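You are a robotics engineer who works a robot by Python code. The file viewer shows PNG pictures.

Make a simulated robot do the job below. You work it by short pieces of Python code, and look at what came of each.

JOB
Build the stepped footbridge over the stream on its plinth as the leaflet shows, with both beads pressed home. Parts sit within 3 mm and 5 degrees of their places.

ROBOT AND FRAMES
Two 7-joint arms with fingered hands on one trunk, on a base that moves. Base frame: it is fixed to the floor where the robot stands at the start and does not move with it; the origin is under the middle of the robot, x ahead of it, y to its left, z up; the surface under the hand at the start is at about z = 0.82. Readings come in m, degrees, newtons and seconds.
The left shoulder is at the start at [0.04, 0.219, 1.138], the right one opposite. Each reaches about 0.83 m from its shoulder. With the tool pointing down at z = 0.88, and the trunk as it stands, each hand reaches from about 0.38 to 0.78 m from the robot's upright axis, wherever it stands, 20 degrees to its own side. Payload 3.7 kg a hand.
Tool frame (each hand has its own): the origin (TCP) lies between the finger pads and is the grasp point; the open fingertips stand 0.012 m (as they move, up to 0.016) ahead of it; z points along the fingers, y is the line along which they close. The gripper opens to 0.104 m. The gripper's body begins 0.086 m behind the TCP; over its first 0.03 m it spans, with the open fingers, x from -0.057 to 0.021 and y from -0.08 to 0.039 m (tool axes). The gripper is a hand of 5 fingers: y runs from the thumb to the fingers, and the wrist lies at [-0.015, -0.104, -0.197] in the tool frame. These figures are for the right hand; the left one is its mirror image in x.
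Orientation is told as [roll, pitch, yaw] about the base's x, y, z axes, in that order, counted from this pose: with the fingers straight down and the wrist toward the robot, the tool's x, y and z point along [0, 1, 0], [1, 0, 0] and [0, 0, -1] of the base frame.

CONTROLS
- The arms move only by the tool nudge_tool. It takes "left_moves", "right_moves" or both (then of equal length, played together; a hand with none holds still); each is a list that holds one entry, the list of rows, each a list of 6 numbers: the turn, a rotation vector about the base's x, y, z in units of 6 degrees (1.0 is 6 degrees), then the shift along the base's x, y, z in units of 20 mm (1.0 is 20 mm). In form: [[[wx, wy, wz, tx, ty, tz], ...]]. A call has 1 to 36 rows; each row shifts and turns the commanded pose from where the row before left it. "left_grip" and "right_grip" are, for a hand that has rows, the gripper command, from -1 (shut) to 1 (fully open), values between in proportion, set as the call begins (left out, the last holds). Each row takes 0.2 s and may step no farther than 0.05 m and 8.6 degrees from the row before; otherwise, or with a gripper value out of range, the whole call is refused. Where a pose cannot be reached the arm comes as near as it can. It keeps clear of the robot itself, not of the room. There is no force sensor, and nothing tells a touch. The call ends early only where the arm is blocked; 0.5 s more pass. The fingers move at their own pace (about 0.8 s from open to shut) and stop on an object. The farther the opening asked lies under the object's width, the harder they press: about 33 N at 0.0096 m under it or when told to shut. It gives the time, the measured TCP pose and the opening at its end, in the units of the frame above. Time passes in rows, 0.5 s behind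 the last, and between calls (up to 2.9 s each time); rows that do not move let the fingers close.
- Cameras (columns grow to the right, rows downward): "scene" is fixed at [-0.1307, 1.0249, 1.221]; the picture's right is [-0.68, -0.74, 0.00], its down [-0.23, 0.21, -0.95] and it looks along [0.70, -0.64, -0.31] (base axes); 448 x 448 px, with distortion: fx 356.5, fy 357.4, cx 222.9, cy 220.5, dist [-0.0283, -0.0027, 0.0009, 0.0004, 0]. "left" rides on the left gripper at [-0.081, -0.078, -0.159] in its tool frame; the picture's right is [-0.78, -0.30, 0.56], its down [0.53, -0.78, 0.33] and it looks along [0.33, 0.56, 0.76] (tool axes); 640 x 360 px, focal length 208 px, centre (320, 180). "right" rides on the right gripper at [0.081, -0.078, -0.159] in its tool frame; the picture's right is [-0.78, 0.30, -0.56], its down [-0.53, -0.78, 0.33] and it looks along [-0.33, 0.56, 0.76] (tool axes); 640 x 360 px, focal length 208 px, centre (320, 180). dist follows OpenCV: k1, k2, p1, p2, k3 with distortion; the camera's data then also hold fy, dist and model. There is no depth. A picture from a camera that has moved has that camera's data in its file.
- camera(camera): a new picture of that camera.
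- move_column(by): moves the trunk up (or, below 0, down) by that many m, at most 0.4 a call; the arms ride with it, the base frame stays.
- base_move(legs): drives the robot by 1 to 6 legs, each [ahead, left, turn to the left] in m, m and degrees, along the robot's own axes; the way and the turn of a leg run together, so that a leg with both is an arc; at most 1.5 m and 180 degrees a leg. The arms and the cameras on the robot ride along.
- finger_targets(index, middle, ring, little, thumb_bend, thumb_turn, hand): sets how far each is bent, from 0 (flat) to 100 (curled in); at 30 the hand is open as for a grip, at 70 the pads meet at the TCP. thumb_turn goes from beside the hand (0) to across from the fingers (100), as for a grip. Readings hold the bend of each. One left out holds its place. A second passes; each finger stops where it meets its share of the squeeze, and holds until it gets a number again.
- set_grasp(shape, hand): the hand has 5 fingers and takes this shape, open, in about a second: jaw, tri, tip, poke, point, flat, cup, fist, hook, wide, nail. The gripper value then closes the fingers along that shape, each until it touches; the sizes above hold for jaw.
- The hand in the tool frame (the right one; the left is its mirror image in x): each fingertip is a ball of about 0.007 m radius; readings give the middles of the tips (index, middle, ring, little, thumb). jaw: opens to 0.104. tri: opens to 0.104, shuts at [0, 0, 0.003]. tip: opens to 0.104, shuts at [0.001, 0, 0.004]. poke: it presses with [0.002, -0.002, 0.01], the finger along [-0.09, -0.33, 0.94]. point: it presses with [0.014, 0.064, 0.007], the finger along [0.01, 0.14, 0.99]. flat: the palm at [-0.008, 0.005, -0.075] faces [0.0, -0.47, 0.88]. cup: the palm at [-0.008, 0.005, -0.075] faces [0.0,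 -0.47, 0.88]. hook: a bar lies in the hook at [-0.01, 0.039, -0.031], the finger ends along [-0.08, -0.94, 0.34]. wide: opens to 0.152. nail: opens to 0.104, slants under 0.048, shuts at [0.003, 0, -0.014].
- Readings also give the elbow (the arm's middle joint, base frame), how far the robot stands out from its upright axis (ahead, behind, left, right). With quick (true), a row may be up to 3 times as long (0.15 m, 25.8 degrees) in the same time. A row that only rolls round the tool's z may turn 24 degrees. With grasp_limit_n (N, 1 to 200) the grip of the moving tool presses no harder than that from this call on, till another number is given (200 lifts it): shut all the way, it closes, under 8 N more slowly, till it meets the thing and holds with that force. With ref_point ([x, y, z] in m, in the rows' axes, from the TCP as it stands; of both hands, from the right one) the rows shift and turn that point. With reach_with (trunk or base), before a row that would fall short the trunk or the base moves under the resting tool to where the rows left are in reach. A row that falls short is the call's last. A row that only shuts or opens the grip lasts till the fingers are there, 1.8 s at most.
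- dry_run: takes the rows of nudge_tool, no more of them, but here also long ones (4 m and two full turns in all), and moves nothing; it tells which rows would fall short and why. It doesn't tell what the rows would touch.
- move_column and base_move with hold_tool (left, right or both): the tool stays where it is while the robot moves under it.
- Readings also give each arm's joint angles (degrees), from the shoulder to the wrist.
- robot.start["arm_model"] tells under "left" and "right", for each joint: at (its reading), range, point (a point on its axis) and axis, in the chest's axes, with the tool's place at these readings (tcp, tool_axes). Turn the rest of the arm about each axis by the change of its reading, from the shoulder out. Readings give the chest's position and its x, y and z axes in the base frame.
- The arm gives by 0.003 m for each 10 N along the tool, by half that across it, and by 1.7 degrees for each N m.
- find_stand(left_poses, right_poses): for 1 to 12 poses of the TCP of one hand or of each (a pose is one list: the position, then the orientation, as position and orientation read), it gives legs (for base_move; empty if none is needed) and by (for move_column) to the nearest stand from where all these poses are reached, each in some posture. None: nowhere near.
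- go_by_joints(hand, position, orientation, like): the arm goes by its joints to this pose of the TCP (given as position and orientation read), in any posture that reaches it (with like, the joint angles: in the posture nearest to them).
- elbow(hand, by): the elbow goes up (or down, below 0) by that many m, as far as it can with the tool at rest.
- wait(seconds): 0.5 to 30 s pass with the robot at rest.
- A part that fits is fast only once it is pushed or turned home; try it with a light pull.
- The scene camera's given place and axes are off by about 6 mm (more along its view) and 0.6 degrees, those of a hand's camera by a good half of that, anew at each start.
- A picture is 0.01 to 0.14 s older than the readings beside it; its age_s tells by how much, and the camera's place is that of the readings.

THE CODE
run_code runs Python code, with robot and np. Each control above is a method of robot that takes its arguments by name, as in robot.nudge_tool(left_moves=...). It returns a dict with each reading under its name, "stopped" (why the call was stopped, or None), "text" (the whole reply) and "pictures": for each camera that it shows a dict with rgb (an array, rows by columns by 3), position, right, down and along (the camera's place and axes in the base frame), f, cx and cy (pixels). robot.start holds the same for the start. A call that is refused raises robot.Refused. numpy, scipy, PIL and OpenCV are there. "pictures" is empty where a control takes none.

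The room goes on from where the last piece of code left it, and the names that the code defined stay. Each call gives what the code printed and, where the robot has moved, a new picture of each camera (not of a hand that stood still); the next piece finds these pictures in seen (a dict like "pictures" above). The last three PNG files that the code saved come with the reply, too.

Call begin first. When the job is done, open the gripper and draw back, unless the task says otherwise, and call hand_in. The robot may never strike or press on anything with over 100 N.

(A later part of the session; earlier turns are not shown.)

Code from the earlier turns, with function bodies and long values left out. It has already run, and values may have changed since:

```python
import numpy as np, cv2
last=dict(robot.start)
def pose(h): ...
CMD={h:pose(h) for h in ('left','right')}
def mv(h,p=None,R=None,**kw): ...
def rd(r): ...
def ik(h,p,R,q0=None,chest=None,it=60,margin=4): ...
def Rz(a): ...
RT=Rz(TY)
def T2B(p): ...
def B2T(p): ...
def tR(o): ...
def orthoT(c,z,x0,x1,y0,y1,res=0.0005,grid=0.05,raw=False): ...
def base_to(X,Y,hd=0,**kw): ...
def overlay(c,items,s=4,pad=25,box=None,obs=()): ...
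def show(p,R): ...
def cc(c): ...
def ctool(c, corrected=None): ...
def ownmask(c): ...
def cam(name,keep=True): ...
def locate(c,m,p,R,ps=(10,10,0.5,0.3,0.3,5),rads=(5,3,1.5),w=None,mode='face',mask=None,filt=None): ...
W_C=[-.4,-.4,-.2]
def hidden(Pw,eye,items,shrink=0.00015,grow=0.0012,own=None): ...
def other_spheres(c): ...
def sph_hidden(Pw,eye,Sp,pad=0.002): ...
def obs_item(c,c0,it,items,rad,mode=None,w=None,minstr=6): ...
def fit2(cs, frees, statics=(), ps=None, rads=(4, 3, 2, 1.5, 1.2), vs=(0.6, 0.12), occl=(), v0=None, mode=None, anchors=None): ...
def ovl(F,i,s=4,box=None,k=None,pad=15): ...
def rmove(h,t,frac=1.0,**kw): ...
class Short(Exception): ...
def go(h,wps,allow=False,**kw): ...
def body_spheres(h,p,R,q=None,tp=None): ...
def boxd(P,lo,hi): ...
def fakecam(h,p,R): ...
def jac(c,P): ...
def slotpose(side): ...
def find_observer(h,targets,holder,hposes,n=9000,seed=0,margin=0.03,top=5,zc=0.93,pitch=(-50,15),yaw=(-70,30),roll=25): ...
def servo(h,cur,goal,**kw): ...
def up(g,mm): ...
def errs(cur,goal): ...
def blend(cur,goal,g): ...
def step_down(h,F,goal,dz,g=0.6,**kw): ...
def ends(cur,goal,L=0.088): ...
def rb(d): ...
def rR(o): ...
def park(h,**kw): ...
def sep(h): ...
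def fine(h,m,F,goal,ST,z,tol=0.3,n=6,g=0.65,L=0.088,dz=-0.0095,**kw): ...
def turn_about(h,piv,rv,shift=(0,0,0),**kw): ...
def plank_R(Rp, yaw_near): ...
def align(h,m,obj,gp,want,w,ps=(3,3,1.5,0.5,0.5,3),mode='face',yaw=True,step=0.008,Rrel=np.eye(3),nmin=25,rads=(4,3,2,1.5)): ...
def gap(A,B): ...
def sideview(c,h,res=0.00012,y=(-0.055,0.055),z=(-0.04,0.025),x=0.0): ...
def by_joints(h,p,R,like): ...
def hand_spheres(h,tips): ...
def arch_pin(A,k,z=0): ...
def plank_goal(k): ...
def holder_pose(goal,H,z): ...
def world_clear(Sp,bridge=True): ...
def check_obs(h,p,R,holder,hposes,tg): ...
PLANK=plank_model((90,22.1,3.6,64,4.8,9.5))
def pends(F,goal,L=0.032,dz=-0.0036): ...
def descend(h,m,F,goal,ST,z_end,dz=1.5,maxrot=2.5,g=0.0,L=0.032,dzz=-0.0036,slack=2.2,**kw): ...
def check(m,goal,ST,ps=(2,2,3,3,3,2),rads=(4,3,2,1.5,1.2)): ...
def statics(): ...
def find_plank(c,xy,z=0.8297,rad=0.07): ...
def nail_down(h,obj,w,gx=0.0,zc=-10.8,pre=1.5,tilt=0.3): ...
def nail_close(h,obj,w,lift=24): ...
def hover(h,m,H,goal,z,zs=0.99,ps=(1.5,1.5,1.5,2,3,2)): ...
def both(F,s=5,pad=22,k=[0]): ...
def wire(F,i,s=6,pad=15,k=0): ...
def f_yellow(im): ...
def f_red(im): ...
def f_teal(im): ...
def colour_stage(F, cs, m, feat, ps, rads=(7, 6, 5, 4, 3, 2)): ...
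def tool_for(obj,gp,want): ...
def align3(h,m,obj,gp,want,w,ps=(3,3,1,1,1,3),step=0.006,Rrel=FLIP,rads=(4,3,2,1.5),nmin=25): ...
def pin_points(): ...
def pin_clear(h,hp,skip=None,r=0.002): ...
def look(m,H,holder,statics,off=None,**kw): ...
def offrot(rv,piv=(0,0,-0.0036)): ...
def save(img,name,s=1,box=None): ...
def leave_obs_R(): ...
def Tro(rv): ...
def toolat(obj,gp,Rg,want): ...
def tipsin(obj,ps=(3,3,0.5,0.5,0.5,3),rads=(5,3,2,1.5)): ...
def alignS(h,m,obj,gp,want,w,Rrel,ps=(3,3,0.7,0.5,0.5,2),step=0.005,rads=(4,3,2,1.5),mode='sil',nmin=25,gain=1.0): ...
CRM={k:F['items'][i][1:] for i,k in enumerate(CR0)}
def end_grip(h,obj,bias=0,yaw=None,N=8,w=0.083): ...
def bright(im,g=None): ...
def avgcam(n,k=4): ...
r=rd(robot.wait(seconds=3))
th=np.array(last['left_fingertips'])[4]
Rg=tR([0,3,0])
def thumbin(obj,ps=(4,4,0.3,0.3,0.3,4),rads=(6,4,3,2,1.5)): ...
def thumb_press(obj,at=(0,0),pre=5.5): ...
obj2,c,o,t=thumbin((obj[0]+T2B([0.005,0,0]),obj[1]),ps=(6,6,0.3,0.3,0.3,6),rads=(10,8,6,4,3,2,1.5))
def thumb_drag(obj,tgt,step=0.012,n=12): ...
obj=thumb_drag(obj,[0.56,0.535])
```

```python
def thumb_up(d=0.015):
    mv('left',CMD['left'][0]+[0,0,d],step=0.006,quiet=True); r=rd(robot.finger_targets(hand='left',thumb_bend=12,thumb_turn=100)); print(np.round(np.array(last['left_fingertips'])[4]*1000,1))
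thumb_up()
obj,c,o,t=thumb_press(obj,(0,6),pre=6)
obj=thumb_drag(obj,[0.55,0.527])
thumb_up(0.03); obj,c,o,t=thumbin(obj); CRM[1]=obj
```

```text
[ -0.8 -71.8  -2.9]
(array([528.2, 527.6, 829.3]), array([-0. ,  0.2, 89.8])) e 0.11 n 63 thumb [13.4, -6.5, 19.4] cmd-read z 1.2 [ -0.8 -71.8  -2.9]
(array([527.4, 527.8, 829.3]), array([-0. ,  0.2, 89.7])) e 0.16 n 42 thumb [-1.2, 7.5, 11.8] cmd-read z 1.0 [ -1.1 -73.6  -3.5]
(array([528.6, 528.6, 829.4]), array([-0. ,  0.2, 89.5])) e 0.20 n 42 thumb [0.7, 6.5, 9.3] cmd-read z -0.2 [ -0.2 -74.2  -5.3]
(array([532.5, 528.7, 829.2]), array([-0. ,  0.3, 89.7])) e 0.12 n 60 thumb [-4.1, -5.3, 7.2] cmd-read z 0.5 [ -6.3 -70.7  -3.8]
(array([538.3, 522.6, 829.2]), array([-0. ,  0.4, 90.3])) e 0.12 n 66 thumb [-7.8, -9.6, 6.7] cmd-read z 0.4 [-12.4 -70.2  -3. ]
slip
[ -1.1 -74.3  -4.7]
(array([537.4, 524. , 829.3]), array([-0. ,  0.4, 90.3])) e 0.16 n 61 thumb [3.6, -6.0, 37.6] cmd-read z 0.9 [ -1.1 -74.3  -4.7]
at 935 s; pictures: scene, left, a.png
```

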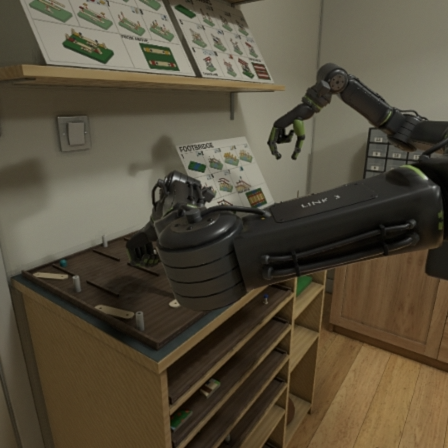

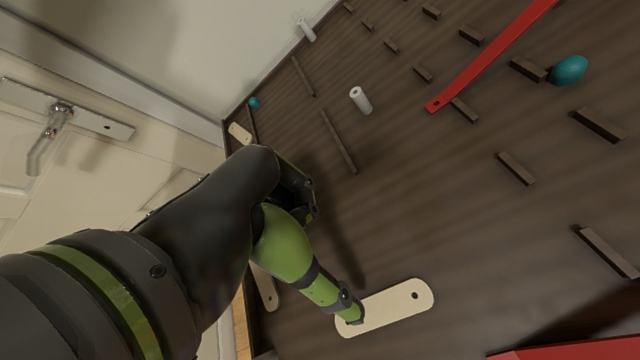

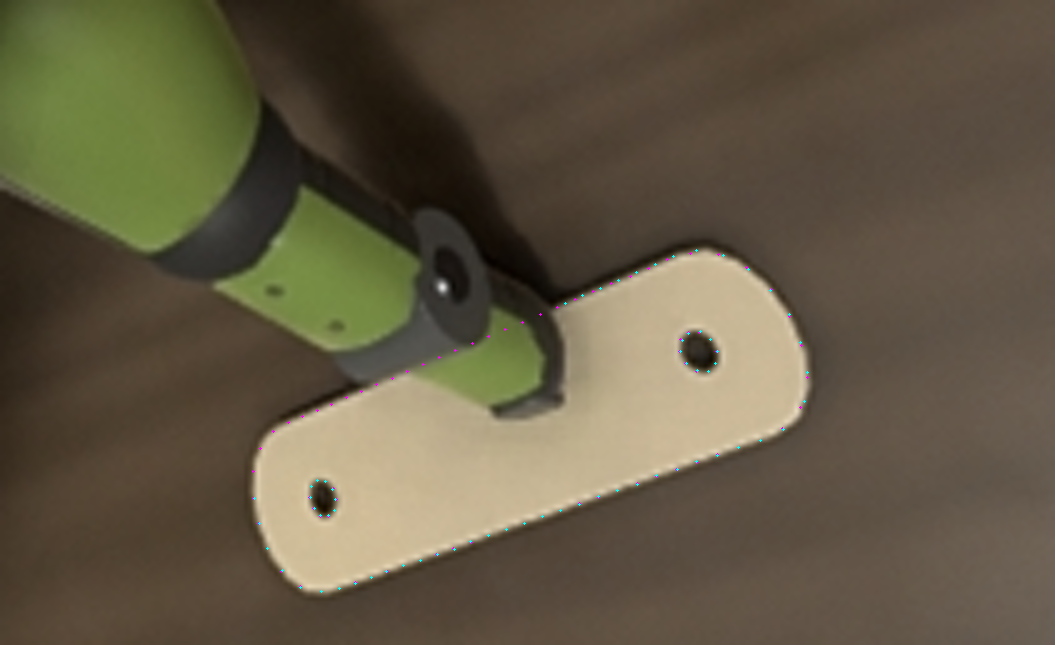

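```python
obj=(np.r_[CRM[3][0][:2],0.8297],RT@Rz(14.9)); Rg=tR([0,11,-70]); th=np.array(last['left_fingertips'])[4]
for P_ in (obj[0],obj[0]+T2B([0,-0.045,0])):
    q,e=ik('left',P_+[0,0,0.008]-Rg@th,Rg); print(np.round(q),e)
go('left',[(CMD['left'][0]+[0,0,0.04],CMD['left'][1]),(obj[0]+[0,0,0.07]-Rg@th,Rg),(obj[0]+[0,0,0.025]-Rg@th,Rg)],step=0.02)
obj,c,o,t=thumb_press(obj,(0,5),pre=6)
obj=thumb_drag(obj,[0.612,0.606])
```

```text
[ 73.  28. -72.  40.  96. -73. -64.] 6.357762014451611e-05
[ 73.  25. -73.  44.  95. -71. -58.] 1.1269010302165178e-05
left t=938.6 [0.5128 0.6969 0.8347] [  0.1  11.1 -58.5] err mm [ 1.4 -1.2 -1.2] deg [ 0.1 -0.  -0.1] w 0.0613
(array([615.8, 649.1, 829.5]), array([-0. , -0.1, 15. ])) e 0.20 n 50 thumb [1.4, -1.5, 24.0] cmd-read z 1.2 [ -1.1 -74.3  -4.7]
(array([614.5, 650.2, 829.3]), array([-0. , -0.1, 15.2])) e 0.27 n 45 thumb [1.1, 5.2, 10.2] cmd-read z 2.2 [ -1.1 -74.3  -4.7]
(array([615.3, 648.5, 829.1]), array([-0. , -0.2, 15.1])) e 0.34 n 43 thumb [0.1, 4.9, 7.4] cmd-read z 1.0 [ -1.1 -74.3  -4.7]
(array([611.4, 635.3, 829. ]), array([-0. , -0.3, 14.7])) e 0.16 n 45 thumb [-8.8, -0.6, 8.3] cmd-read z -1.9 [-13.7 -70.2  -3. ]
(array([605.9, 625.1, 828.8]), array([-0. , -0.3, 15.2])) e 0.12 n 56 thumb [-6.5, -3.4, 8.7] cmd-read z -1.9 [-15.  -69.5  -3.4]
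(array([606.1, 617.3, 828.7]), array([-0. , -0.4, 15.6])) e 0.14 n 55 thumb [-6.0, -8.0, 8.4] cmd-read z -1.4 [-15.  -69.5  -3.4]
(array([613.1, 610.1, 828.6]), array([-0. , -0.5, 15.7])) e 0.17 n 60 thumb [-7.1, -9.7, 8.4] cmd-read z -1.5 [-16.9 -70.2  -3.1]
slip
at 944 s; pictures: scene, left, a.png
```

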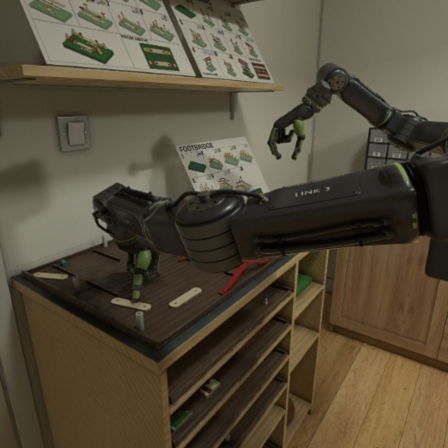

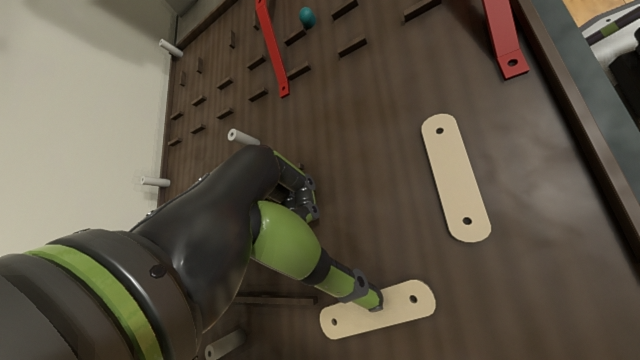

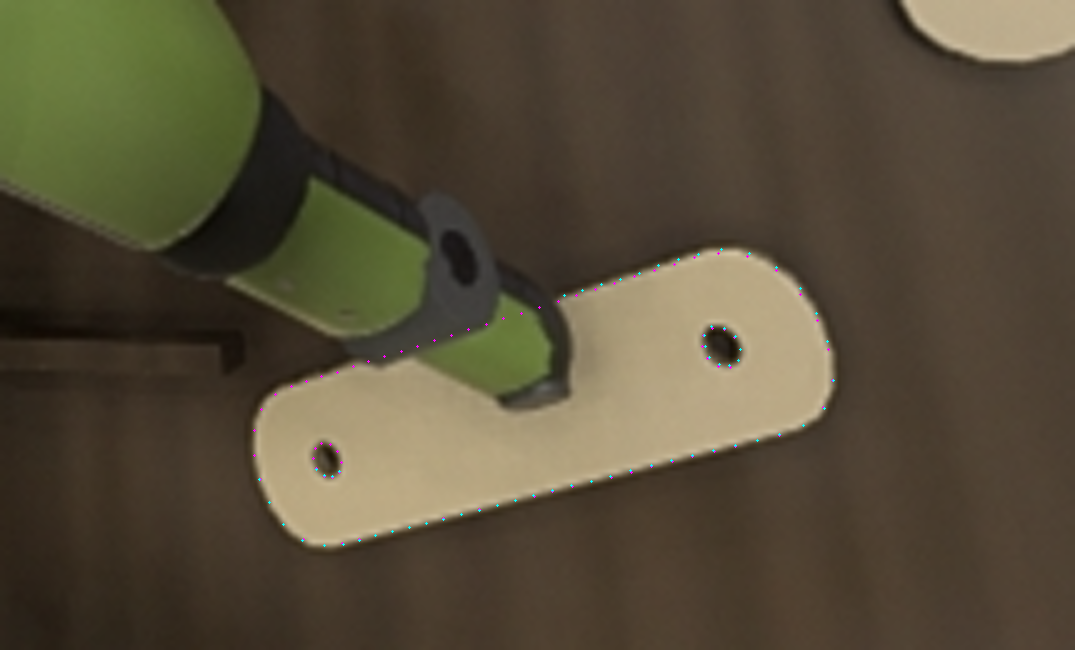

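```python
thumb_up(0.03); obj,c,o,t=thumbin(obj); CRM[3]=(np.r_[obj[0][:2],0.8297],obj[1])
mv('left',T2B([0.66,0.52,0.93]),tR([0,5,-70]),step=0.02)
base_to(0.107,0.331,-25,hold_tool='left')
obj=(np.r_[CRM[4][0][:2],0.8297],RT@Rz(27.3)); Rg=Tro([0,-8,0])@tR([0,8,-85]); th=np.array(last['left_fingertips'])[4]
for P_ in (obj[0],T2B([0.89,0.655,0.83]),T2B([0.80,0.655,0.83])):
    q,e=ik('left',P_+[0,0,0.008]-Rg@th,Rg); Sp=body_spheres('left',P_+[0,0,0.008]-Rg@th,Rg,q); wc=world_clear(Sp); print(np.round(q),round(e,4),round(wc['wall'],3),round(wc['scenecam'],3),round(wc['shelf'],3))
```

```text
[ -1.8 -71.2  -3.1]
(array([612.2, 608.1, 828.4]), array([-0. , -0.5, 16.4])) e 0.16 n 58 thumb [8.9, -6.4, 37.9] cmd-read z -1.1 [ -1.8 -71.2  -3.1]
left t=948.5 [0.5429 0.6429 0.9301] [  0.    5.1 -58.3] err mm [0.9 0.8 0.1] deg [0.1 0.1 0.1] w 0.0614
base (array([0.1088, 0.3268]), -24.7) t 954.5 [0.561, 0.356, 0.595, 0.543]
[ 71.  45. -55.  21.  96. -75. -95.] 0.0244 0.015 0.444 0.1
[ 71.  46. -55.  21.  95. -74. -96.] 0.0472 -0.011 0.443 0.098
[ 62.  58. -59.  43. 104. -72. -86.] 0.0002 0.079 0.426 0.111
at 954 s; pictures: scene, right, left
```

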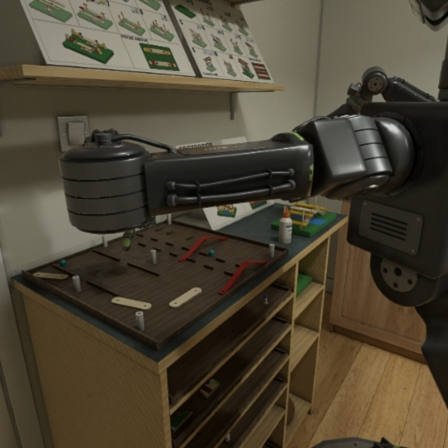

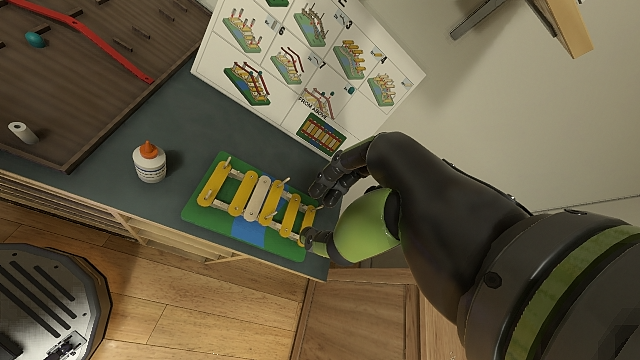

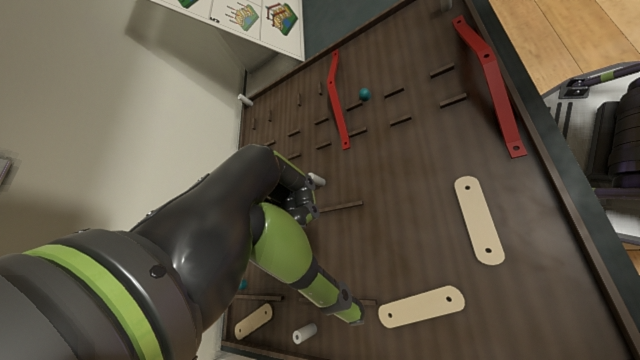

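```python
base_to(0.11,0.42,-28,hold_tool='left')
Rg=Tro([0,-20,0])@tR([0,8,-85])
for P_ in (obj[0],T2B([0.89,0.655,0.83]),T2B([0.80,0.655,0.83])):
    q,e=ik('left',P_+[0,0,0.008]-Rg@th,Rg); Sp=body_spheres('left',P_+[0,0,0.008]-Rg@th,Rg,q); wc=world_clear(Sp); print(np.round(q),round(e,4),round(wc['wall'],3),round(wc['scenecam'],3),round(wc['shelf'],3))
Sp=hand_spheres('left',last['left_fingertips']); Z=((Sp[:,:3]-th)@Rg.T)[:,2]-Sp[:,3]+0.0075; k=Sp[:,1]>-0.03; print('lowest of the fingers over the plank top',Z[k].min())
go('left',[(T2B([0.80,0.63,0.93])-Rg@th,Rg),(obj[0]+[0,0,0.04]-Rg@th,Rg)],step=0.02)
obj,c,o,t=thumbin(obj); save(overlay(cc(c),[(PLANK,*obj)],4,obs=[o],pad=70),'a.png')
```

```text
base (array([0.1064, 0.4228]), -28.4) t 958.1 [0.56, 0.357, 0.596, 0.543]
[ 62.  51. -56.  45.  95. -58. -81.] 0.0 0.031 0.367 0.116
[ 68.  44. -55.  24.  96. -62. -94.] 0.0003 0.005 0.376 0.106
[ 53.  66. -58.  72.  96. -51. -67.] 0.0 0.095 0.347 0.123
lowest of the fingers over the plank top 0.015504818608056787
left t=961.2 [0.743  0.7331 0.8587] [ 20.    5.9 -70.9] err mm [-1.7 -0.   0.1] deg [0.1 0.1 0.1] w 0.0614
(array([863.5, 640.9, 829.4]), array([ 0. ,  0.1, 26.7])) e 0.21 n 68 thumb [2.0, 0.2, 40.1] cmd-read z 0.3 [ -1.6 -74.2  -4.4]
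at 961 s; pictures: scene, right, left, a.png
```

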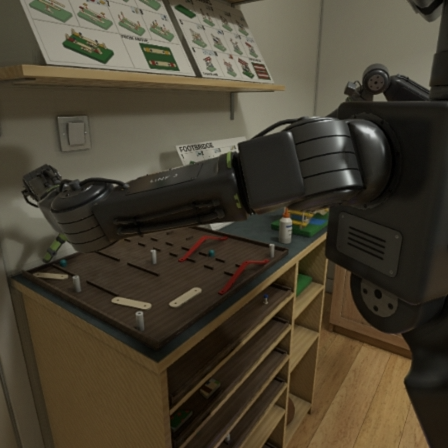

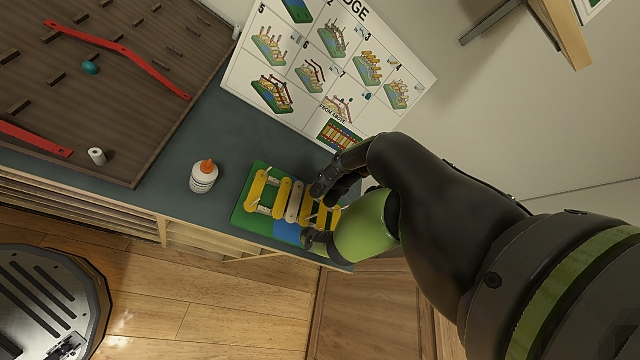

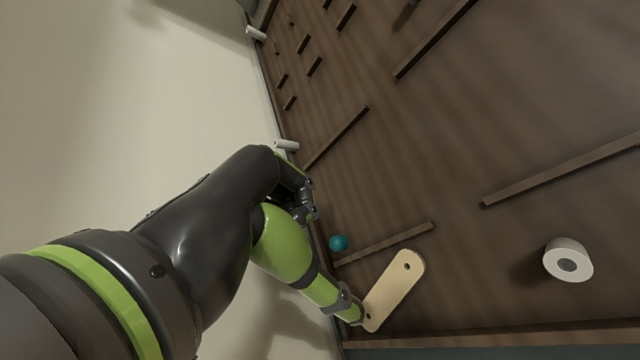

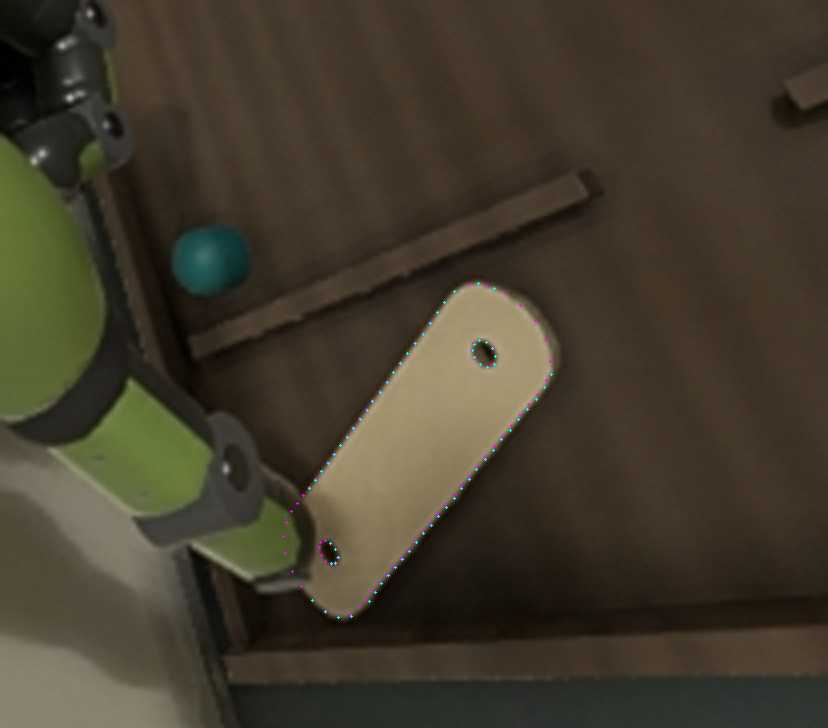

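```python
save(orthoT(c,0.834,0.72,0.94,0.56,0.70,res=0.00025,grid=0.02),'b.png')
obj,c,o,t=thumb_press(obj,(12,0),pre=6)
obj=thumb_drag(obj,[0.822,0.637])
```

```text
(array([863.6, 640.9, 829.1]), array([ 0. ,  0. , 26.8])) e 0.20 n 68 thumb [1.8, 0.3, 40.3] cmd-read z 0.3 [ -1.6 -74.2  -4.4]
(array([864. , 639.2, 828.9]), array([ 0.1, -0.1, 26.4])) e 0.23 n 61 thumb [10.4, -0.3, 13.1] cmd-read z -1.6 [ -1.6 -74.2  -4.4]
(array([864.6, 639.9, 828.6]), array([ 0.1, -0.2, 26.4])) e 0.24 n 61 thumb [11.6, -1.1, 7.4] cmd-read z -2.0 [ -2.3 -74.5  -5.2]
(array([856.2, 642.6, 828.4]), array([ 0.1, -0.2, 26.6])) e 0.20 n 57 thumb [2.2, 2.2, 7.9] cmd-read z -3.6 [ -9.2 -76.1  -5.8]
(array([851.9, 641.8, 828.2]), array([ 0.2, -0.2, 26.6])) e 0.20 n 54 thumb [-4.9, 4.3, 8.5] cmd-read z -2.7 [ -6.7 -75.3  -6.2]
(array([850. , 641.5, 828.1]), array([ 0.2, -0.2, 26.4])) e 0.19 n 52 thumb [-13.2, 6.0, 7.8] cmd-read z -2.4 [ -5.4 -74.5  -5.5]
(array([842.2, 641. , 828. ]), array([ 0.2, -0.3, 26.7])) e 0.16 n 47 thumb [-16.6, 8.4, 8.1] cmd-read z -3.2 [ -6.4 -76.4  -5. ]
(array([835.3, 640.7, 828. ]), array([ 0.2, -0.5, 28.3])) e 0.21 n 53 thumb [-21.7, 8.3, 8.9] cmd-read z -3.0 [ -5.2 -74.6  -5.6]
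(array([825.5, 635.8, 827.8]), array([ 0.2, -0.1, 27.6])) e 0.23 n 49 thumb [-22.0, 8.4, 6.7] cmd-read z -1.7 [ -4.9 -74.7  -4.6]
at 971 s; pictures: scene, left, b.png, a.png
```

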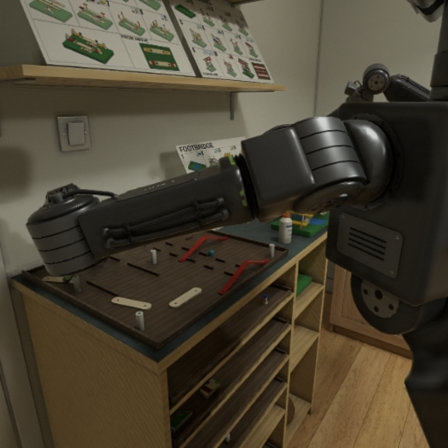

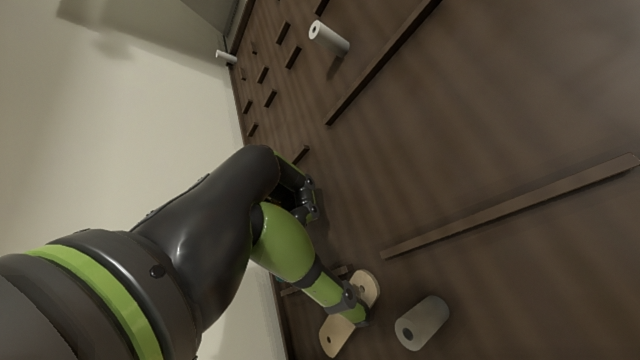

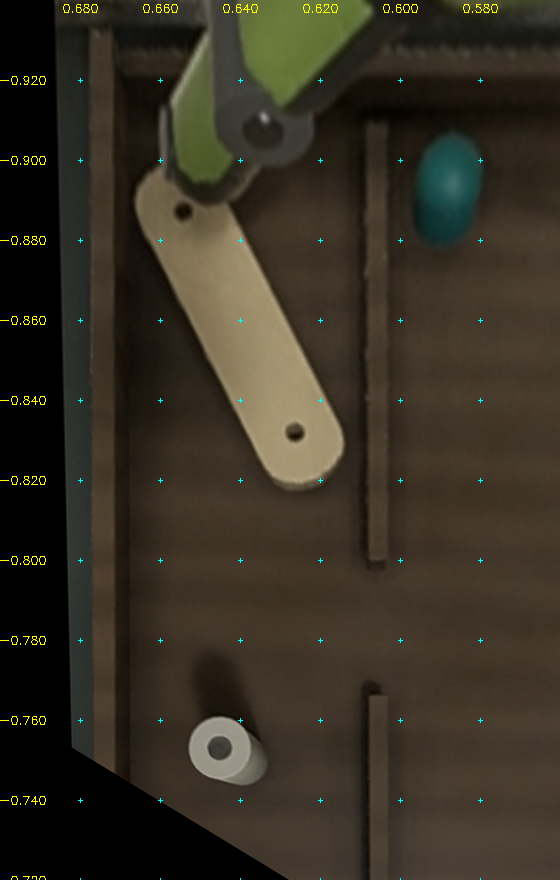

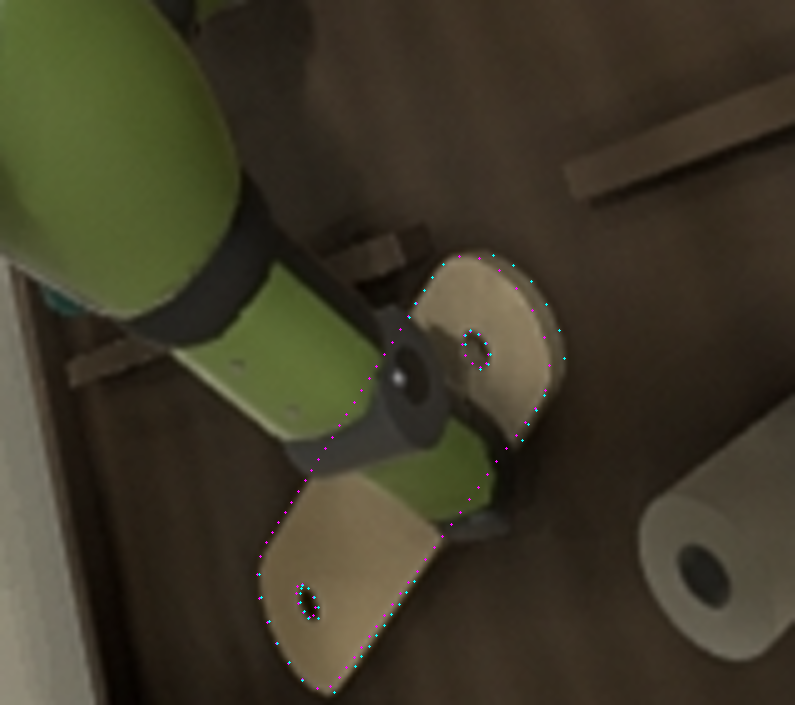

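```python
flat=lambda ob:(np.r_[ob[0][:2],0.8295],RT@Rz(show(*ob)[1][2]))
def thumbin(obj,ps=(4,4,0.1,0.1,0.1,4),rads=(6,4,3,2,1.5)):
    ps=(ps[0],ps[1],0.1,0.1,0.1,ps[5]); c=cam('left'); p1,R1,o=locate(c,PLANK,*flat(obj),ps=ps,w=W_C,mode='sil',rads=rads); pt,Rt=ctool(c); tp=np.array(last['left_fingertips']); t=((tp[4]@Rt.T+pt)-p1)@R1*1000
    print(show(p1,R1)[0][:2],show(p1,R1)[1][2],'e %.2f n %d'%(o['e'],o['n']),'thumb',np.round(t,1).tolist(),np.round(B2T(tp[4]@Rt.T+pt)*1000,1),'dz %.1f'%((CMD['left'][0][2]-pt[2])*1000),np.round(tp[4]*1000,1)); return (p1,R1),c,o,t
thumb_up(0.012)
obj,c,o,t=thumb_press(obj,(10,0),pre=5)
obj=thumb_drag(obj,[0.811,0.630],step=0.008)
thumb_up(0.014); obj,c,o,t=thumbin(obj)
mv('left',CMD['left'][0]+obj[1]@(np.r_[31,-20,14]-t)*1e-3,step=0.01,quiet=True); obj,c,o,t=thumbin(obj)
save(overlay(cc(c),[(PLANK,*obj)],5,obs=[o],pad=50),'a.png')
```

```text
[ -1.6 -74.6  -5. ]
[824.1 635.8] 28.6 e 0.09 n 34 thumb [-18.3, 6.7, 15.7] [804.8 633.  845.2] dz 0.6 [ -1.6 -74.6  -5. ]
[824.  635.8] 28.5 e 0.15 n 52 thumb [9.6, 0.8, 11.4] [832.  641.1 840.9] dz 0.1 [ -1.6 -74.6  -5. ]
[823.8 635. ] 28.2 e 0.26 n 58 thumb [11.0, 0.3, 8.1] [833.3 640.5 837.6] dz -2.8 [ -1.6 -74.6  -5. ]
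[818.5 635.6] 28.0 e 0.19 n 58 thumb [4.4, 3.0, 6.4] [820.9 640.3 835.9] dz -3.8 [ -8.6 -75.7  -4.2]
[815.6 633.7] 28.1 e 0.24 n 60 thumb [-2.9, 2.9, 7.4] [811.7 634.9 836.8] dz -3.0 [-10.3 -75.9  -6.4]
[813.6 632.4] 28.2 e 0.24 n 64 thumb [-6.0, 2.5, 5.9] [807.1 631.7 835.3] dz -3.0 [-10.5 -75.6  -4.8]
[ -1.4 -71.8  -3.1]
[810.  629.8] 28.4 e 0.32 n 70 thumb [2.3, -4.9, 17.4] [814.3 626.6 846.9] dz -0.2 [ -1.4 -71.8  -3.1]
[811.2 630.6] 28.8 e 0.18 n 82 thumb [31.8, -20.1, 16.2] [848.7 628.3 845.6] dz -1.4 [ -0.6 -72.1  -3.8]
at 980 s; pictures: scene, left, a.png
```

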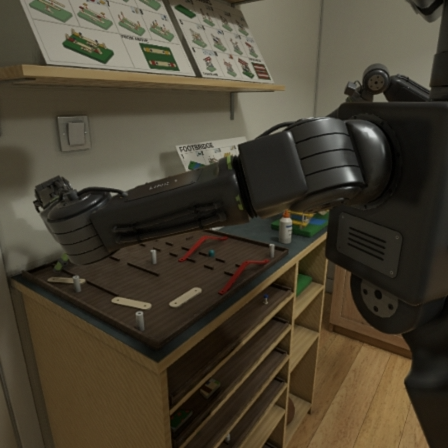

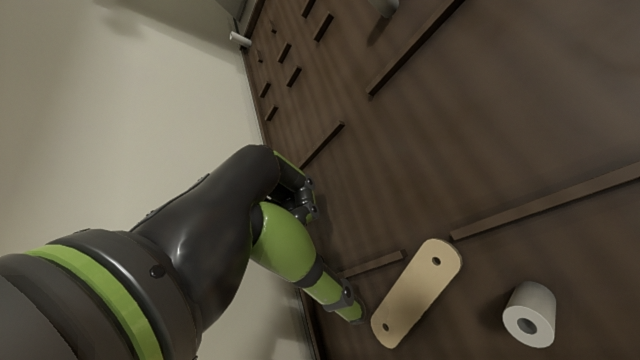

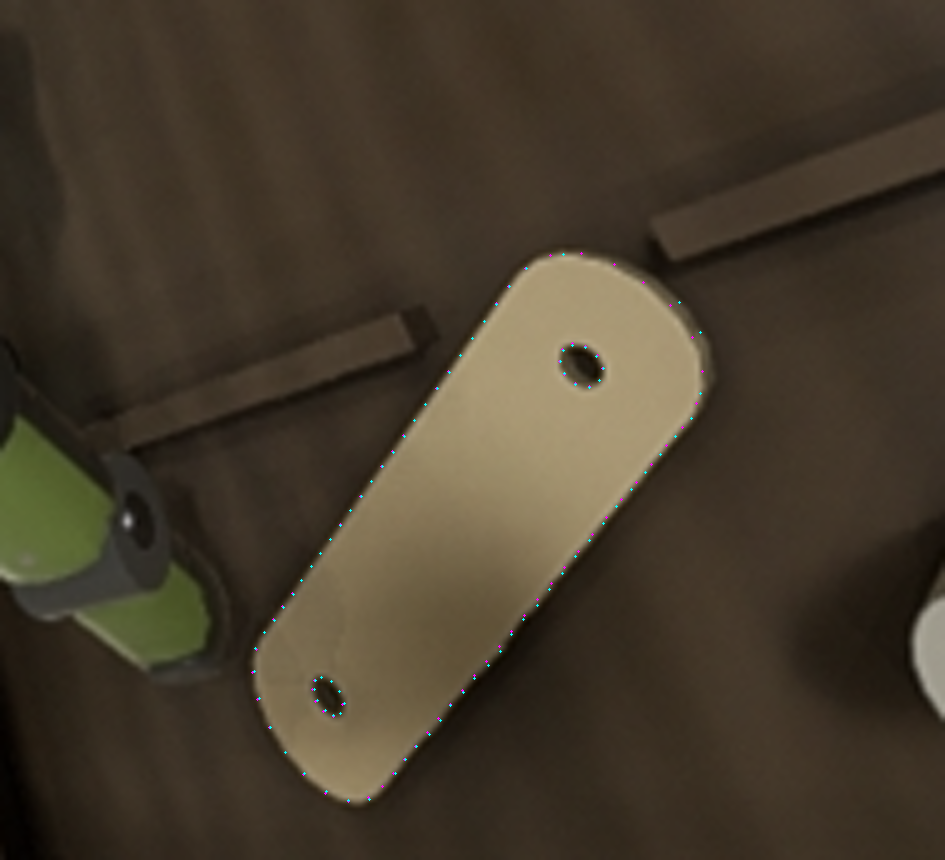

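```python
mv('left',CMD['left'][0]+obj[1]@(np.r_[31,-20,5.0]-t)*1e-3,step=0.004,quiet=True); obj,c,o,t=thumbin(obj)
if t[2]>5.3: mv('left',CMD['left'][0]-[0,0,(t[2]-4.6)*1e-3],quiet=True); obj,c,o,t=thumbin(obj)
def thumb_xy(): 
    p,R=pose('left'); return B2T(p+R@np.array(last['left_fingertips'])[4])
def seek(c,obj,rng=15):
    best=None
    for da in np.linspace(-rng,rng,7):
        g=(obj[0],obj[1]@Rz(da))
        try: p1,R1,o=locate(c,PLANK,*g,ps=(8,8,0.1,0.1,0.1,8),w=W_C,mode='sil',rads=(10,8,6,4,3,2,1.5))
        except Exception as e: continue
        if best is None or o['n']>best[2]['n']: best=(p1,R1,o)
    return best[:2]
for wp in ([0.843,0.639],[0.838,0.646],[0.829,0.649],[0.820,0.651]):
    d=T2B(np.r_[np.array(wp)-thumb_xy()[:2],0]); mv('left',CMD['left'][0]+d,step=0.003,quiet=True)
    c=cam('left'); obj=seek(c,obj); obj,c,o,t=thumbin(obj)
save(overlay(cc(c),[(PLANK,*obj)],5,obs=[o],pad=50),'a.png')
```

```text
[811.5 630.1] 28.9 e 0.22 n 78 thumb [30.7, -18.6, 5.3] [847.4 628.7 834.6] dz -1.5 [ -1.6 -73.9  -4.1]
[808.6 634.6] 34.8 e 0.44 n 70 thumb [32.8, -16.6, 3.6] [845.  639.6 833.1] dz 0.1 [ -1.6 -73.9  -4.1]
[804.7 636.5] 39.3 e 0.36 n 62 thumb [32.0, -14.5, 4.8] [838.7 645.5 834.2] dz -1.1 [ -1.6 -73.9  -4.1]
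[800.4 639.6] 34.8 e 0.28 n 75 thumb [32.1, -11.8, 6.8] [833.5 648.2 836.2] dz -2.8 [ -0.9 -72.   -4. ]
[800.1 638.5] 34.1 e 0.34 n 60 thumb [25.0, -1.6, 6.9] [821.7 651.3 836.4] dz -2.9 [ -0.9 -72.   -4. ]
at 986 s; pictures: scene, left, a.png
```

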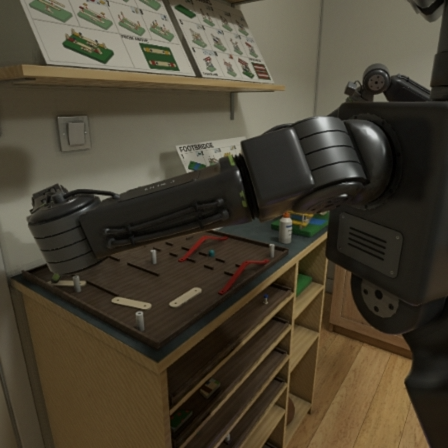

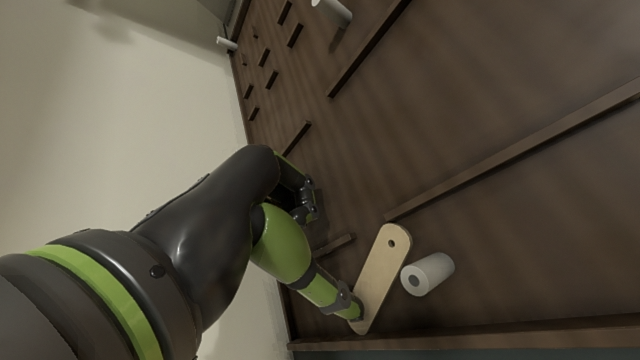

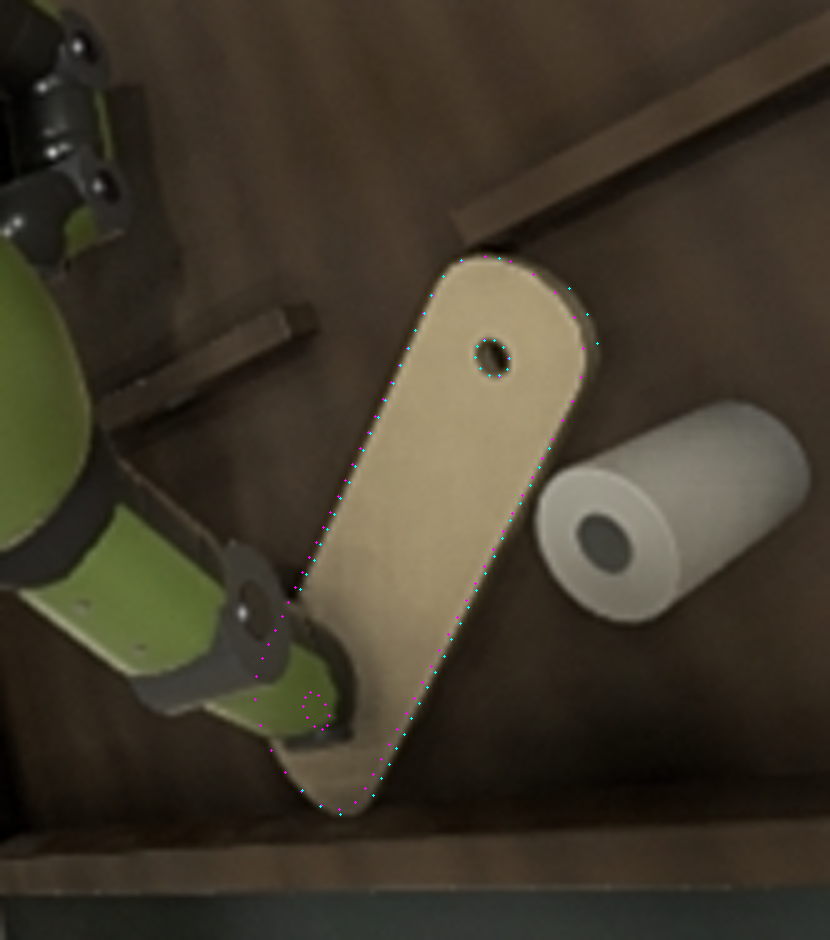

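```python
thumb_up(0.025)
th=np.array(last['left_fingertips'])[4]; Rg=Tro([0,-4,0])@tR([0,14,-88]); P_=obj[0]+obj[1]@[-0.031,0,0]
q,e=ik('left',P_+[0,0,0.008]-Rg@th,Rg); print(np.round(q),e)
go('left',[(P_+T2B([0.01,0,0.035])-Rg@th,Rg),(P_+[0,0,0.022]-Rg@th,Rg)],step=0.012,ang=5)
obj,c,o,t=thumb_press(obj,(-31,0),pre=5.5)
def tow(obj,wps):
    for wp in wps:
        d=T2B(np.r_[np.array(wp)-thumb_xy()[:2],0]); mv('left',CMD['left'][0]+d,step=0.004,quiet=True)
        c=cam('left'); obj=seek(c,(obj[0]+0.6*d,obj[1]),10); obj,c,o,t=thumbin(obj)
        if abs(t[1])>8 or abs(t[0])>40 or o['n']<25: print('slip'); break
    save(overlay(cc(c),[(PLANK,*obj)],5,obs=[o],pad=50),'a.png'); return obj
obj=tow(obj,[[0.781,0.613],[0.784,0.604],[0.783,0.594]])
```

```text
[ -1.7 -73.8  -5.1]
[ 59.  56. -59.  63.  91. -71. -61.] 5.982839103898841e-06
left t=989.9 [0.6529 0.6956 0.8314] [  4.2  13.7 -75.4] err mm [-0.5 -0.9  2.4] deg [-0.1 -0.1 -0. ] w 0.0616
[798.8 639.7] 35.0 e 0.14 n 41 thumb [-30.9, -2.2, 22.1] [774.8 620.2 851.6] dz -0.3 [ -1.7 -73.8  -5.1]
[797.8 640.3] 35.4 e 0.18 n 32 thumb [-30.3, -0.1, 10.1] [773.1 622.7 839.6] dz 0.7 [ -1.7 -73.8  -5.1]
[799.1 639.9] 35.0 e 0.11 n 30 thumb [-32.3, 0.4, 8.0] [772.4 621.7 837.5] dz -1.8 [ -1.7 -73.8  -5.1]
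[798.6 639.9] 34.2 e 0.13 n 30 thumb [-36.4, -8.8, 6.6] [773.5 612.1 836.1] dz -3.5 [-10.3 -70.4  -2.9]
slip
at 993 s; pictures: scene, left, a.png
```

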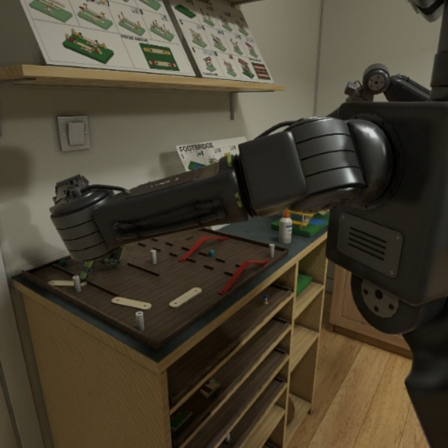

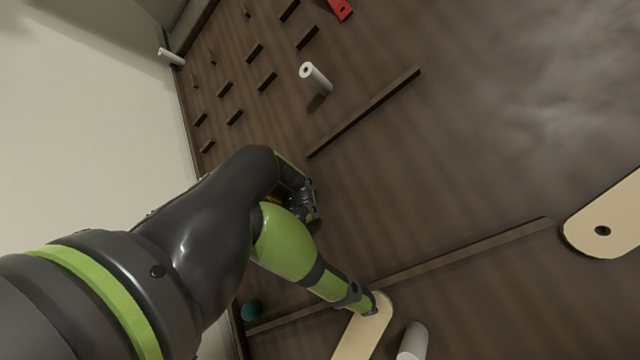

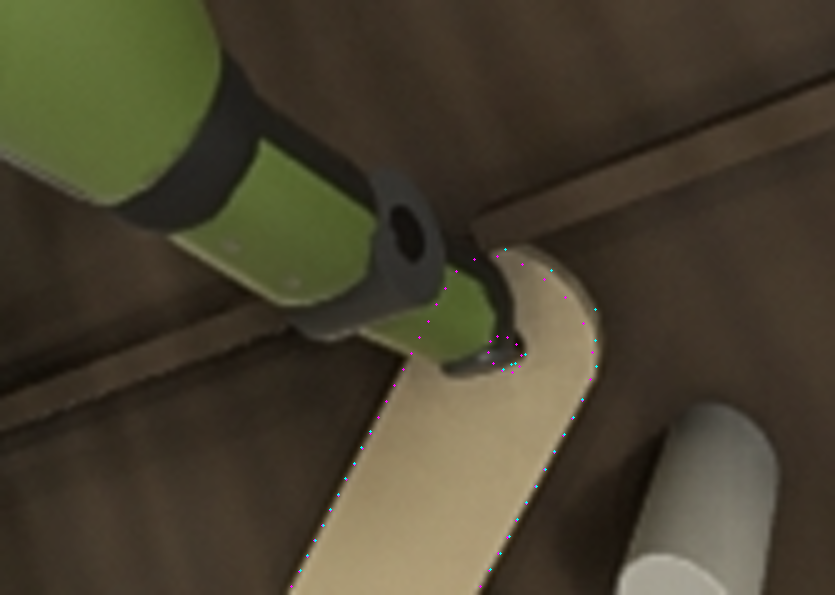

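```python
thumb_up(0.012)
obj,c,o,t=thumb_press(obj,(-31,4),pre=6)
for k in range(4):
    mv('left',CMD['left'][0]+T2B([0.007,-0.001 if k else 0.001,0]),step=0.003,quiet=True)
    c=cam('left'); obj=seek(c,obj,10); obj,c,o,t=thumbin(obj); ne=B2T(obj[0]+obj[1]@[-0.034,0,0]); print('  near end',np.round(ne*1000,1))
    if ne[0]>0.781 or abs(t[1])>8: break
save(overlay(cc(c),[(PLANK,*obj)],5,obs=[o],pad=50),'a.png')
```

```text
[ -1.2 -74.   -4.7]
[798.7 640.4] 34.0 e 0.14 n 40 thumb [-27.3, -11.2, 20.7] [782.4 615.8 850.2] dz -2.7 [ -1.2 -74.   -4.7]
[798.7 639.9] 34.1 e 0.13 n 30 thumb [-30.7, 2.7, 10.3] [771.8 625.  839.8] dz -2.0 [ -1.2 -74.   -4.7]
[800.  638.7] 34.2 e 0.11 n 26 thumb [-32.0, 4.1, 7.3] [771.2 624.1 836.8] dz -2.3 [ -1.9 -74.1  -5.3]
[797.4 638.6] 34.1 e 0.10 n 33 thumb [-29.2, 2.2, 6.6] [772.1 624.  836.1] dz -3.1 [ -5.8 -71.9  -4.4]
  near end [769.3 619.5 829.5]
[799.4 638.5] 34.2 e 0.10 n 39 thumb [-26.2, -1.7, 6.1] [778.7 622.4 835.6] dz -3.2 [ -7.1 -71.7  -3.8]
  near end [771.3 619.4 829.5]
[800.2 637.1] 32.9 e 0.08 n 43 thumb [-21.9, -3.9, 5.8] [783.9 621.9 835.3] dz -3.0 [ -7.2 -71.4  -3.9]
  near end [771.7 618.6 829.5]
[804.3 635.5] 32.6 e 0.16 n 46 thumb [-19.8, -7.2, 7.0] [791.5 618.8 836.5] dz -4.2 [ -7.2 -71.4  -3.9]
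  near end [775.7 617.2 829.5]
at 1000 s; pictures: scene, left, a.png
```

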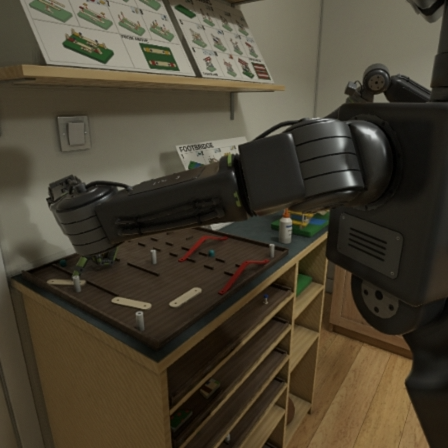

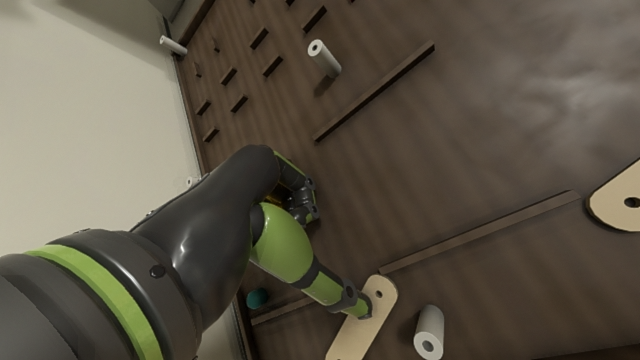

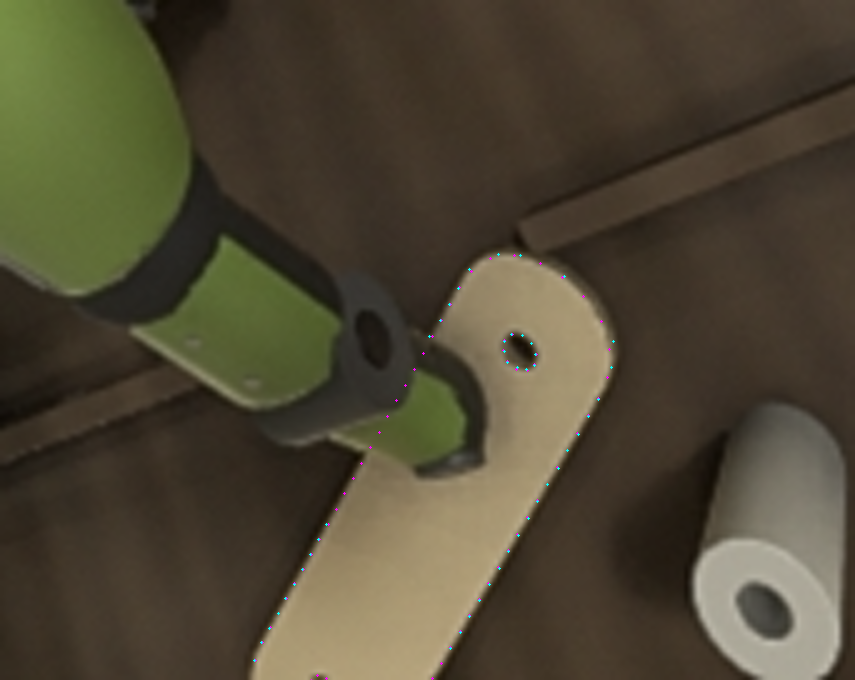

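```python
thumb_up(0.012)
th=np.array(last['left_fingertips'])[4]; Rg=tR([0,8,-88])
obj,c,o,t=thumbin(obj); P_=obj[0]+obj[1]@[-0.027,0.019,0]
go('left',[(P_+[0,0,0.020]-Rg@th,Rg)],step=0.008,ang=4)
def thumb_to(obj,at,z=4.0):
    obj,c,o,t=thumbin(obj)
    mv('left',CMD['left'][0]+obj[1]@(np.r_[at,max(11,min(t[2],16))]-t)*1e-3,step=0.008,quiet=True); obj,c,o,t=thumbin(obj)
    mv('left',CMD['left'][0]+obj[1]@(np.r_[at,z]-t)*1e-3,step=0.004,quiet=True); obj,c,o,t=thumbin(obj)
    return obj,c,o,t
obj,c,o,t=thumb_to(obj,(-27,19))
def push_n(obj,sgn,d):
    mv('left',CMD['left'][0]+obj[1]@[0,sgn*d,0],step=0.003,quiet=True)
    c=cam('left'); obj=seek(c,obj,12); obj,c,o,t=thumbin(obj); ne=B2T(obj[0]+obj[1]@[-0.034,0,0]); fe=B2T(obj[0]+obj[1]@[0.034,0,0]); print('  near end',np.round(ne[:2]*1000,1),'far',np.round(fe[:2]*1000,1)); return obj,c,o,t,ne,fe
for k in range(3):
    obj,c,o,t,ne,fe=push_n(obj,-1,0.007)
    if ne[1]<0.606 or t[1]<11: break
save(overlay(cc(c),[(PLANK,*obj)],5,obs=[o],pad=50),'a.png')
```

```text
[ -0.2 -71.6  -3.1]
[803.2 636.3] 32.8 e 0.10 n 55 thumb [-11.1, -10.1, 14.8] [799.4 621.8 844.3] dz -0.8 [ -0.2 -71.6  -3.1]
left t=1003.8 [0.6431 0.7116 0.8389] [ -0.1   8.1 -76.3] err mm [0.  0.5 2.4] deg [0.1 0.1 0.1] w 0.0617
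[803.1 637.4] 32.8 e 0.26 n 47 thumb [-26.6, 20.6, 21.7] [769.6 640.3 851.2] dz -0.9 [ -1.2 -73.   -3.4]
[802.9 636.1] 32.9 e 0.20 n 28 thumb [-28.2, 18.6, 15.1] [769.1 636.3 844.6] dz -0.1 [ -1.2 -73.2  -3.5]
[803.  635.5] 33.0 e 0.17 n 42 thumb [-25.8, 19.6, 5.3] [770.7 637.8 834.8] dz -1.2 [ -1.2 -73.2  -3.5]
[806.  634.8] 36.0 e 0.30 n 27 thumb [-27.2, 15.5, 5.0] [774.9 631.4 834.5] dz -1.0 [ -1.2 -73.2  -3.5]
  near end [778.5 614.8] far [833.5 654.7]
[808.9 630.7] 42.7 e 0.29 n 22 thumb [-25.8, 16.3, 6.9] [778.9 625.2 836.4] dz -1.0 [ -1.2 -73.8  -5.3]
  near end [783.9 607.6] far [833.8 653.8]
[810.  630.1] 42.3 e 0.28 n 33 thumb [-20.7, 5.4, 7.6] [791.1 620.2 837.1] dz -1.6 [  5.2 -73.4  -5.3]
  near end [784.8 607.2] far [835.1 653. ]
at 1009 s; pictures: scene, left, a.png
```

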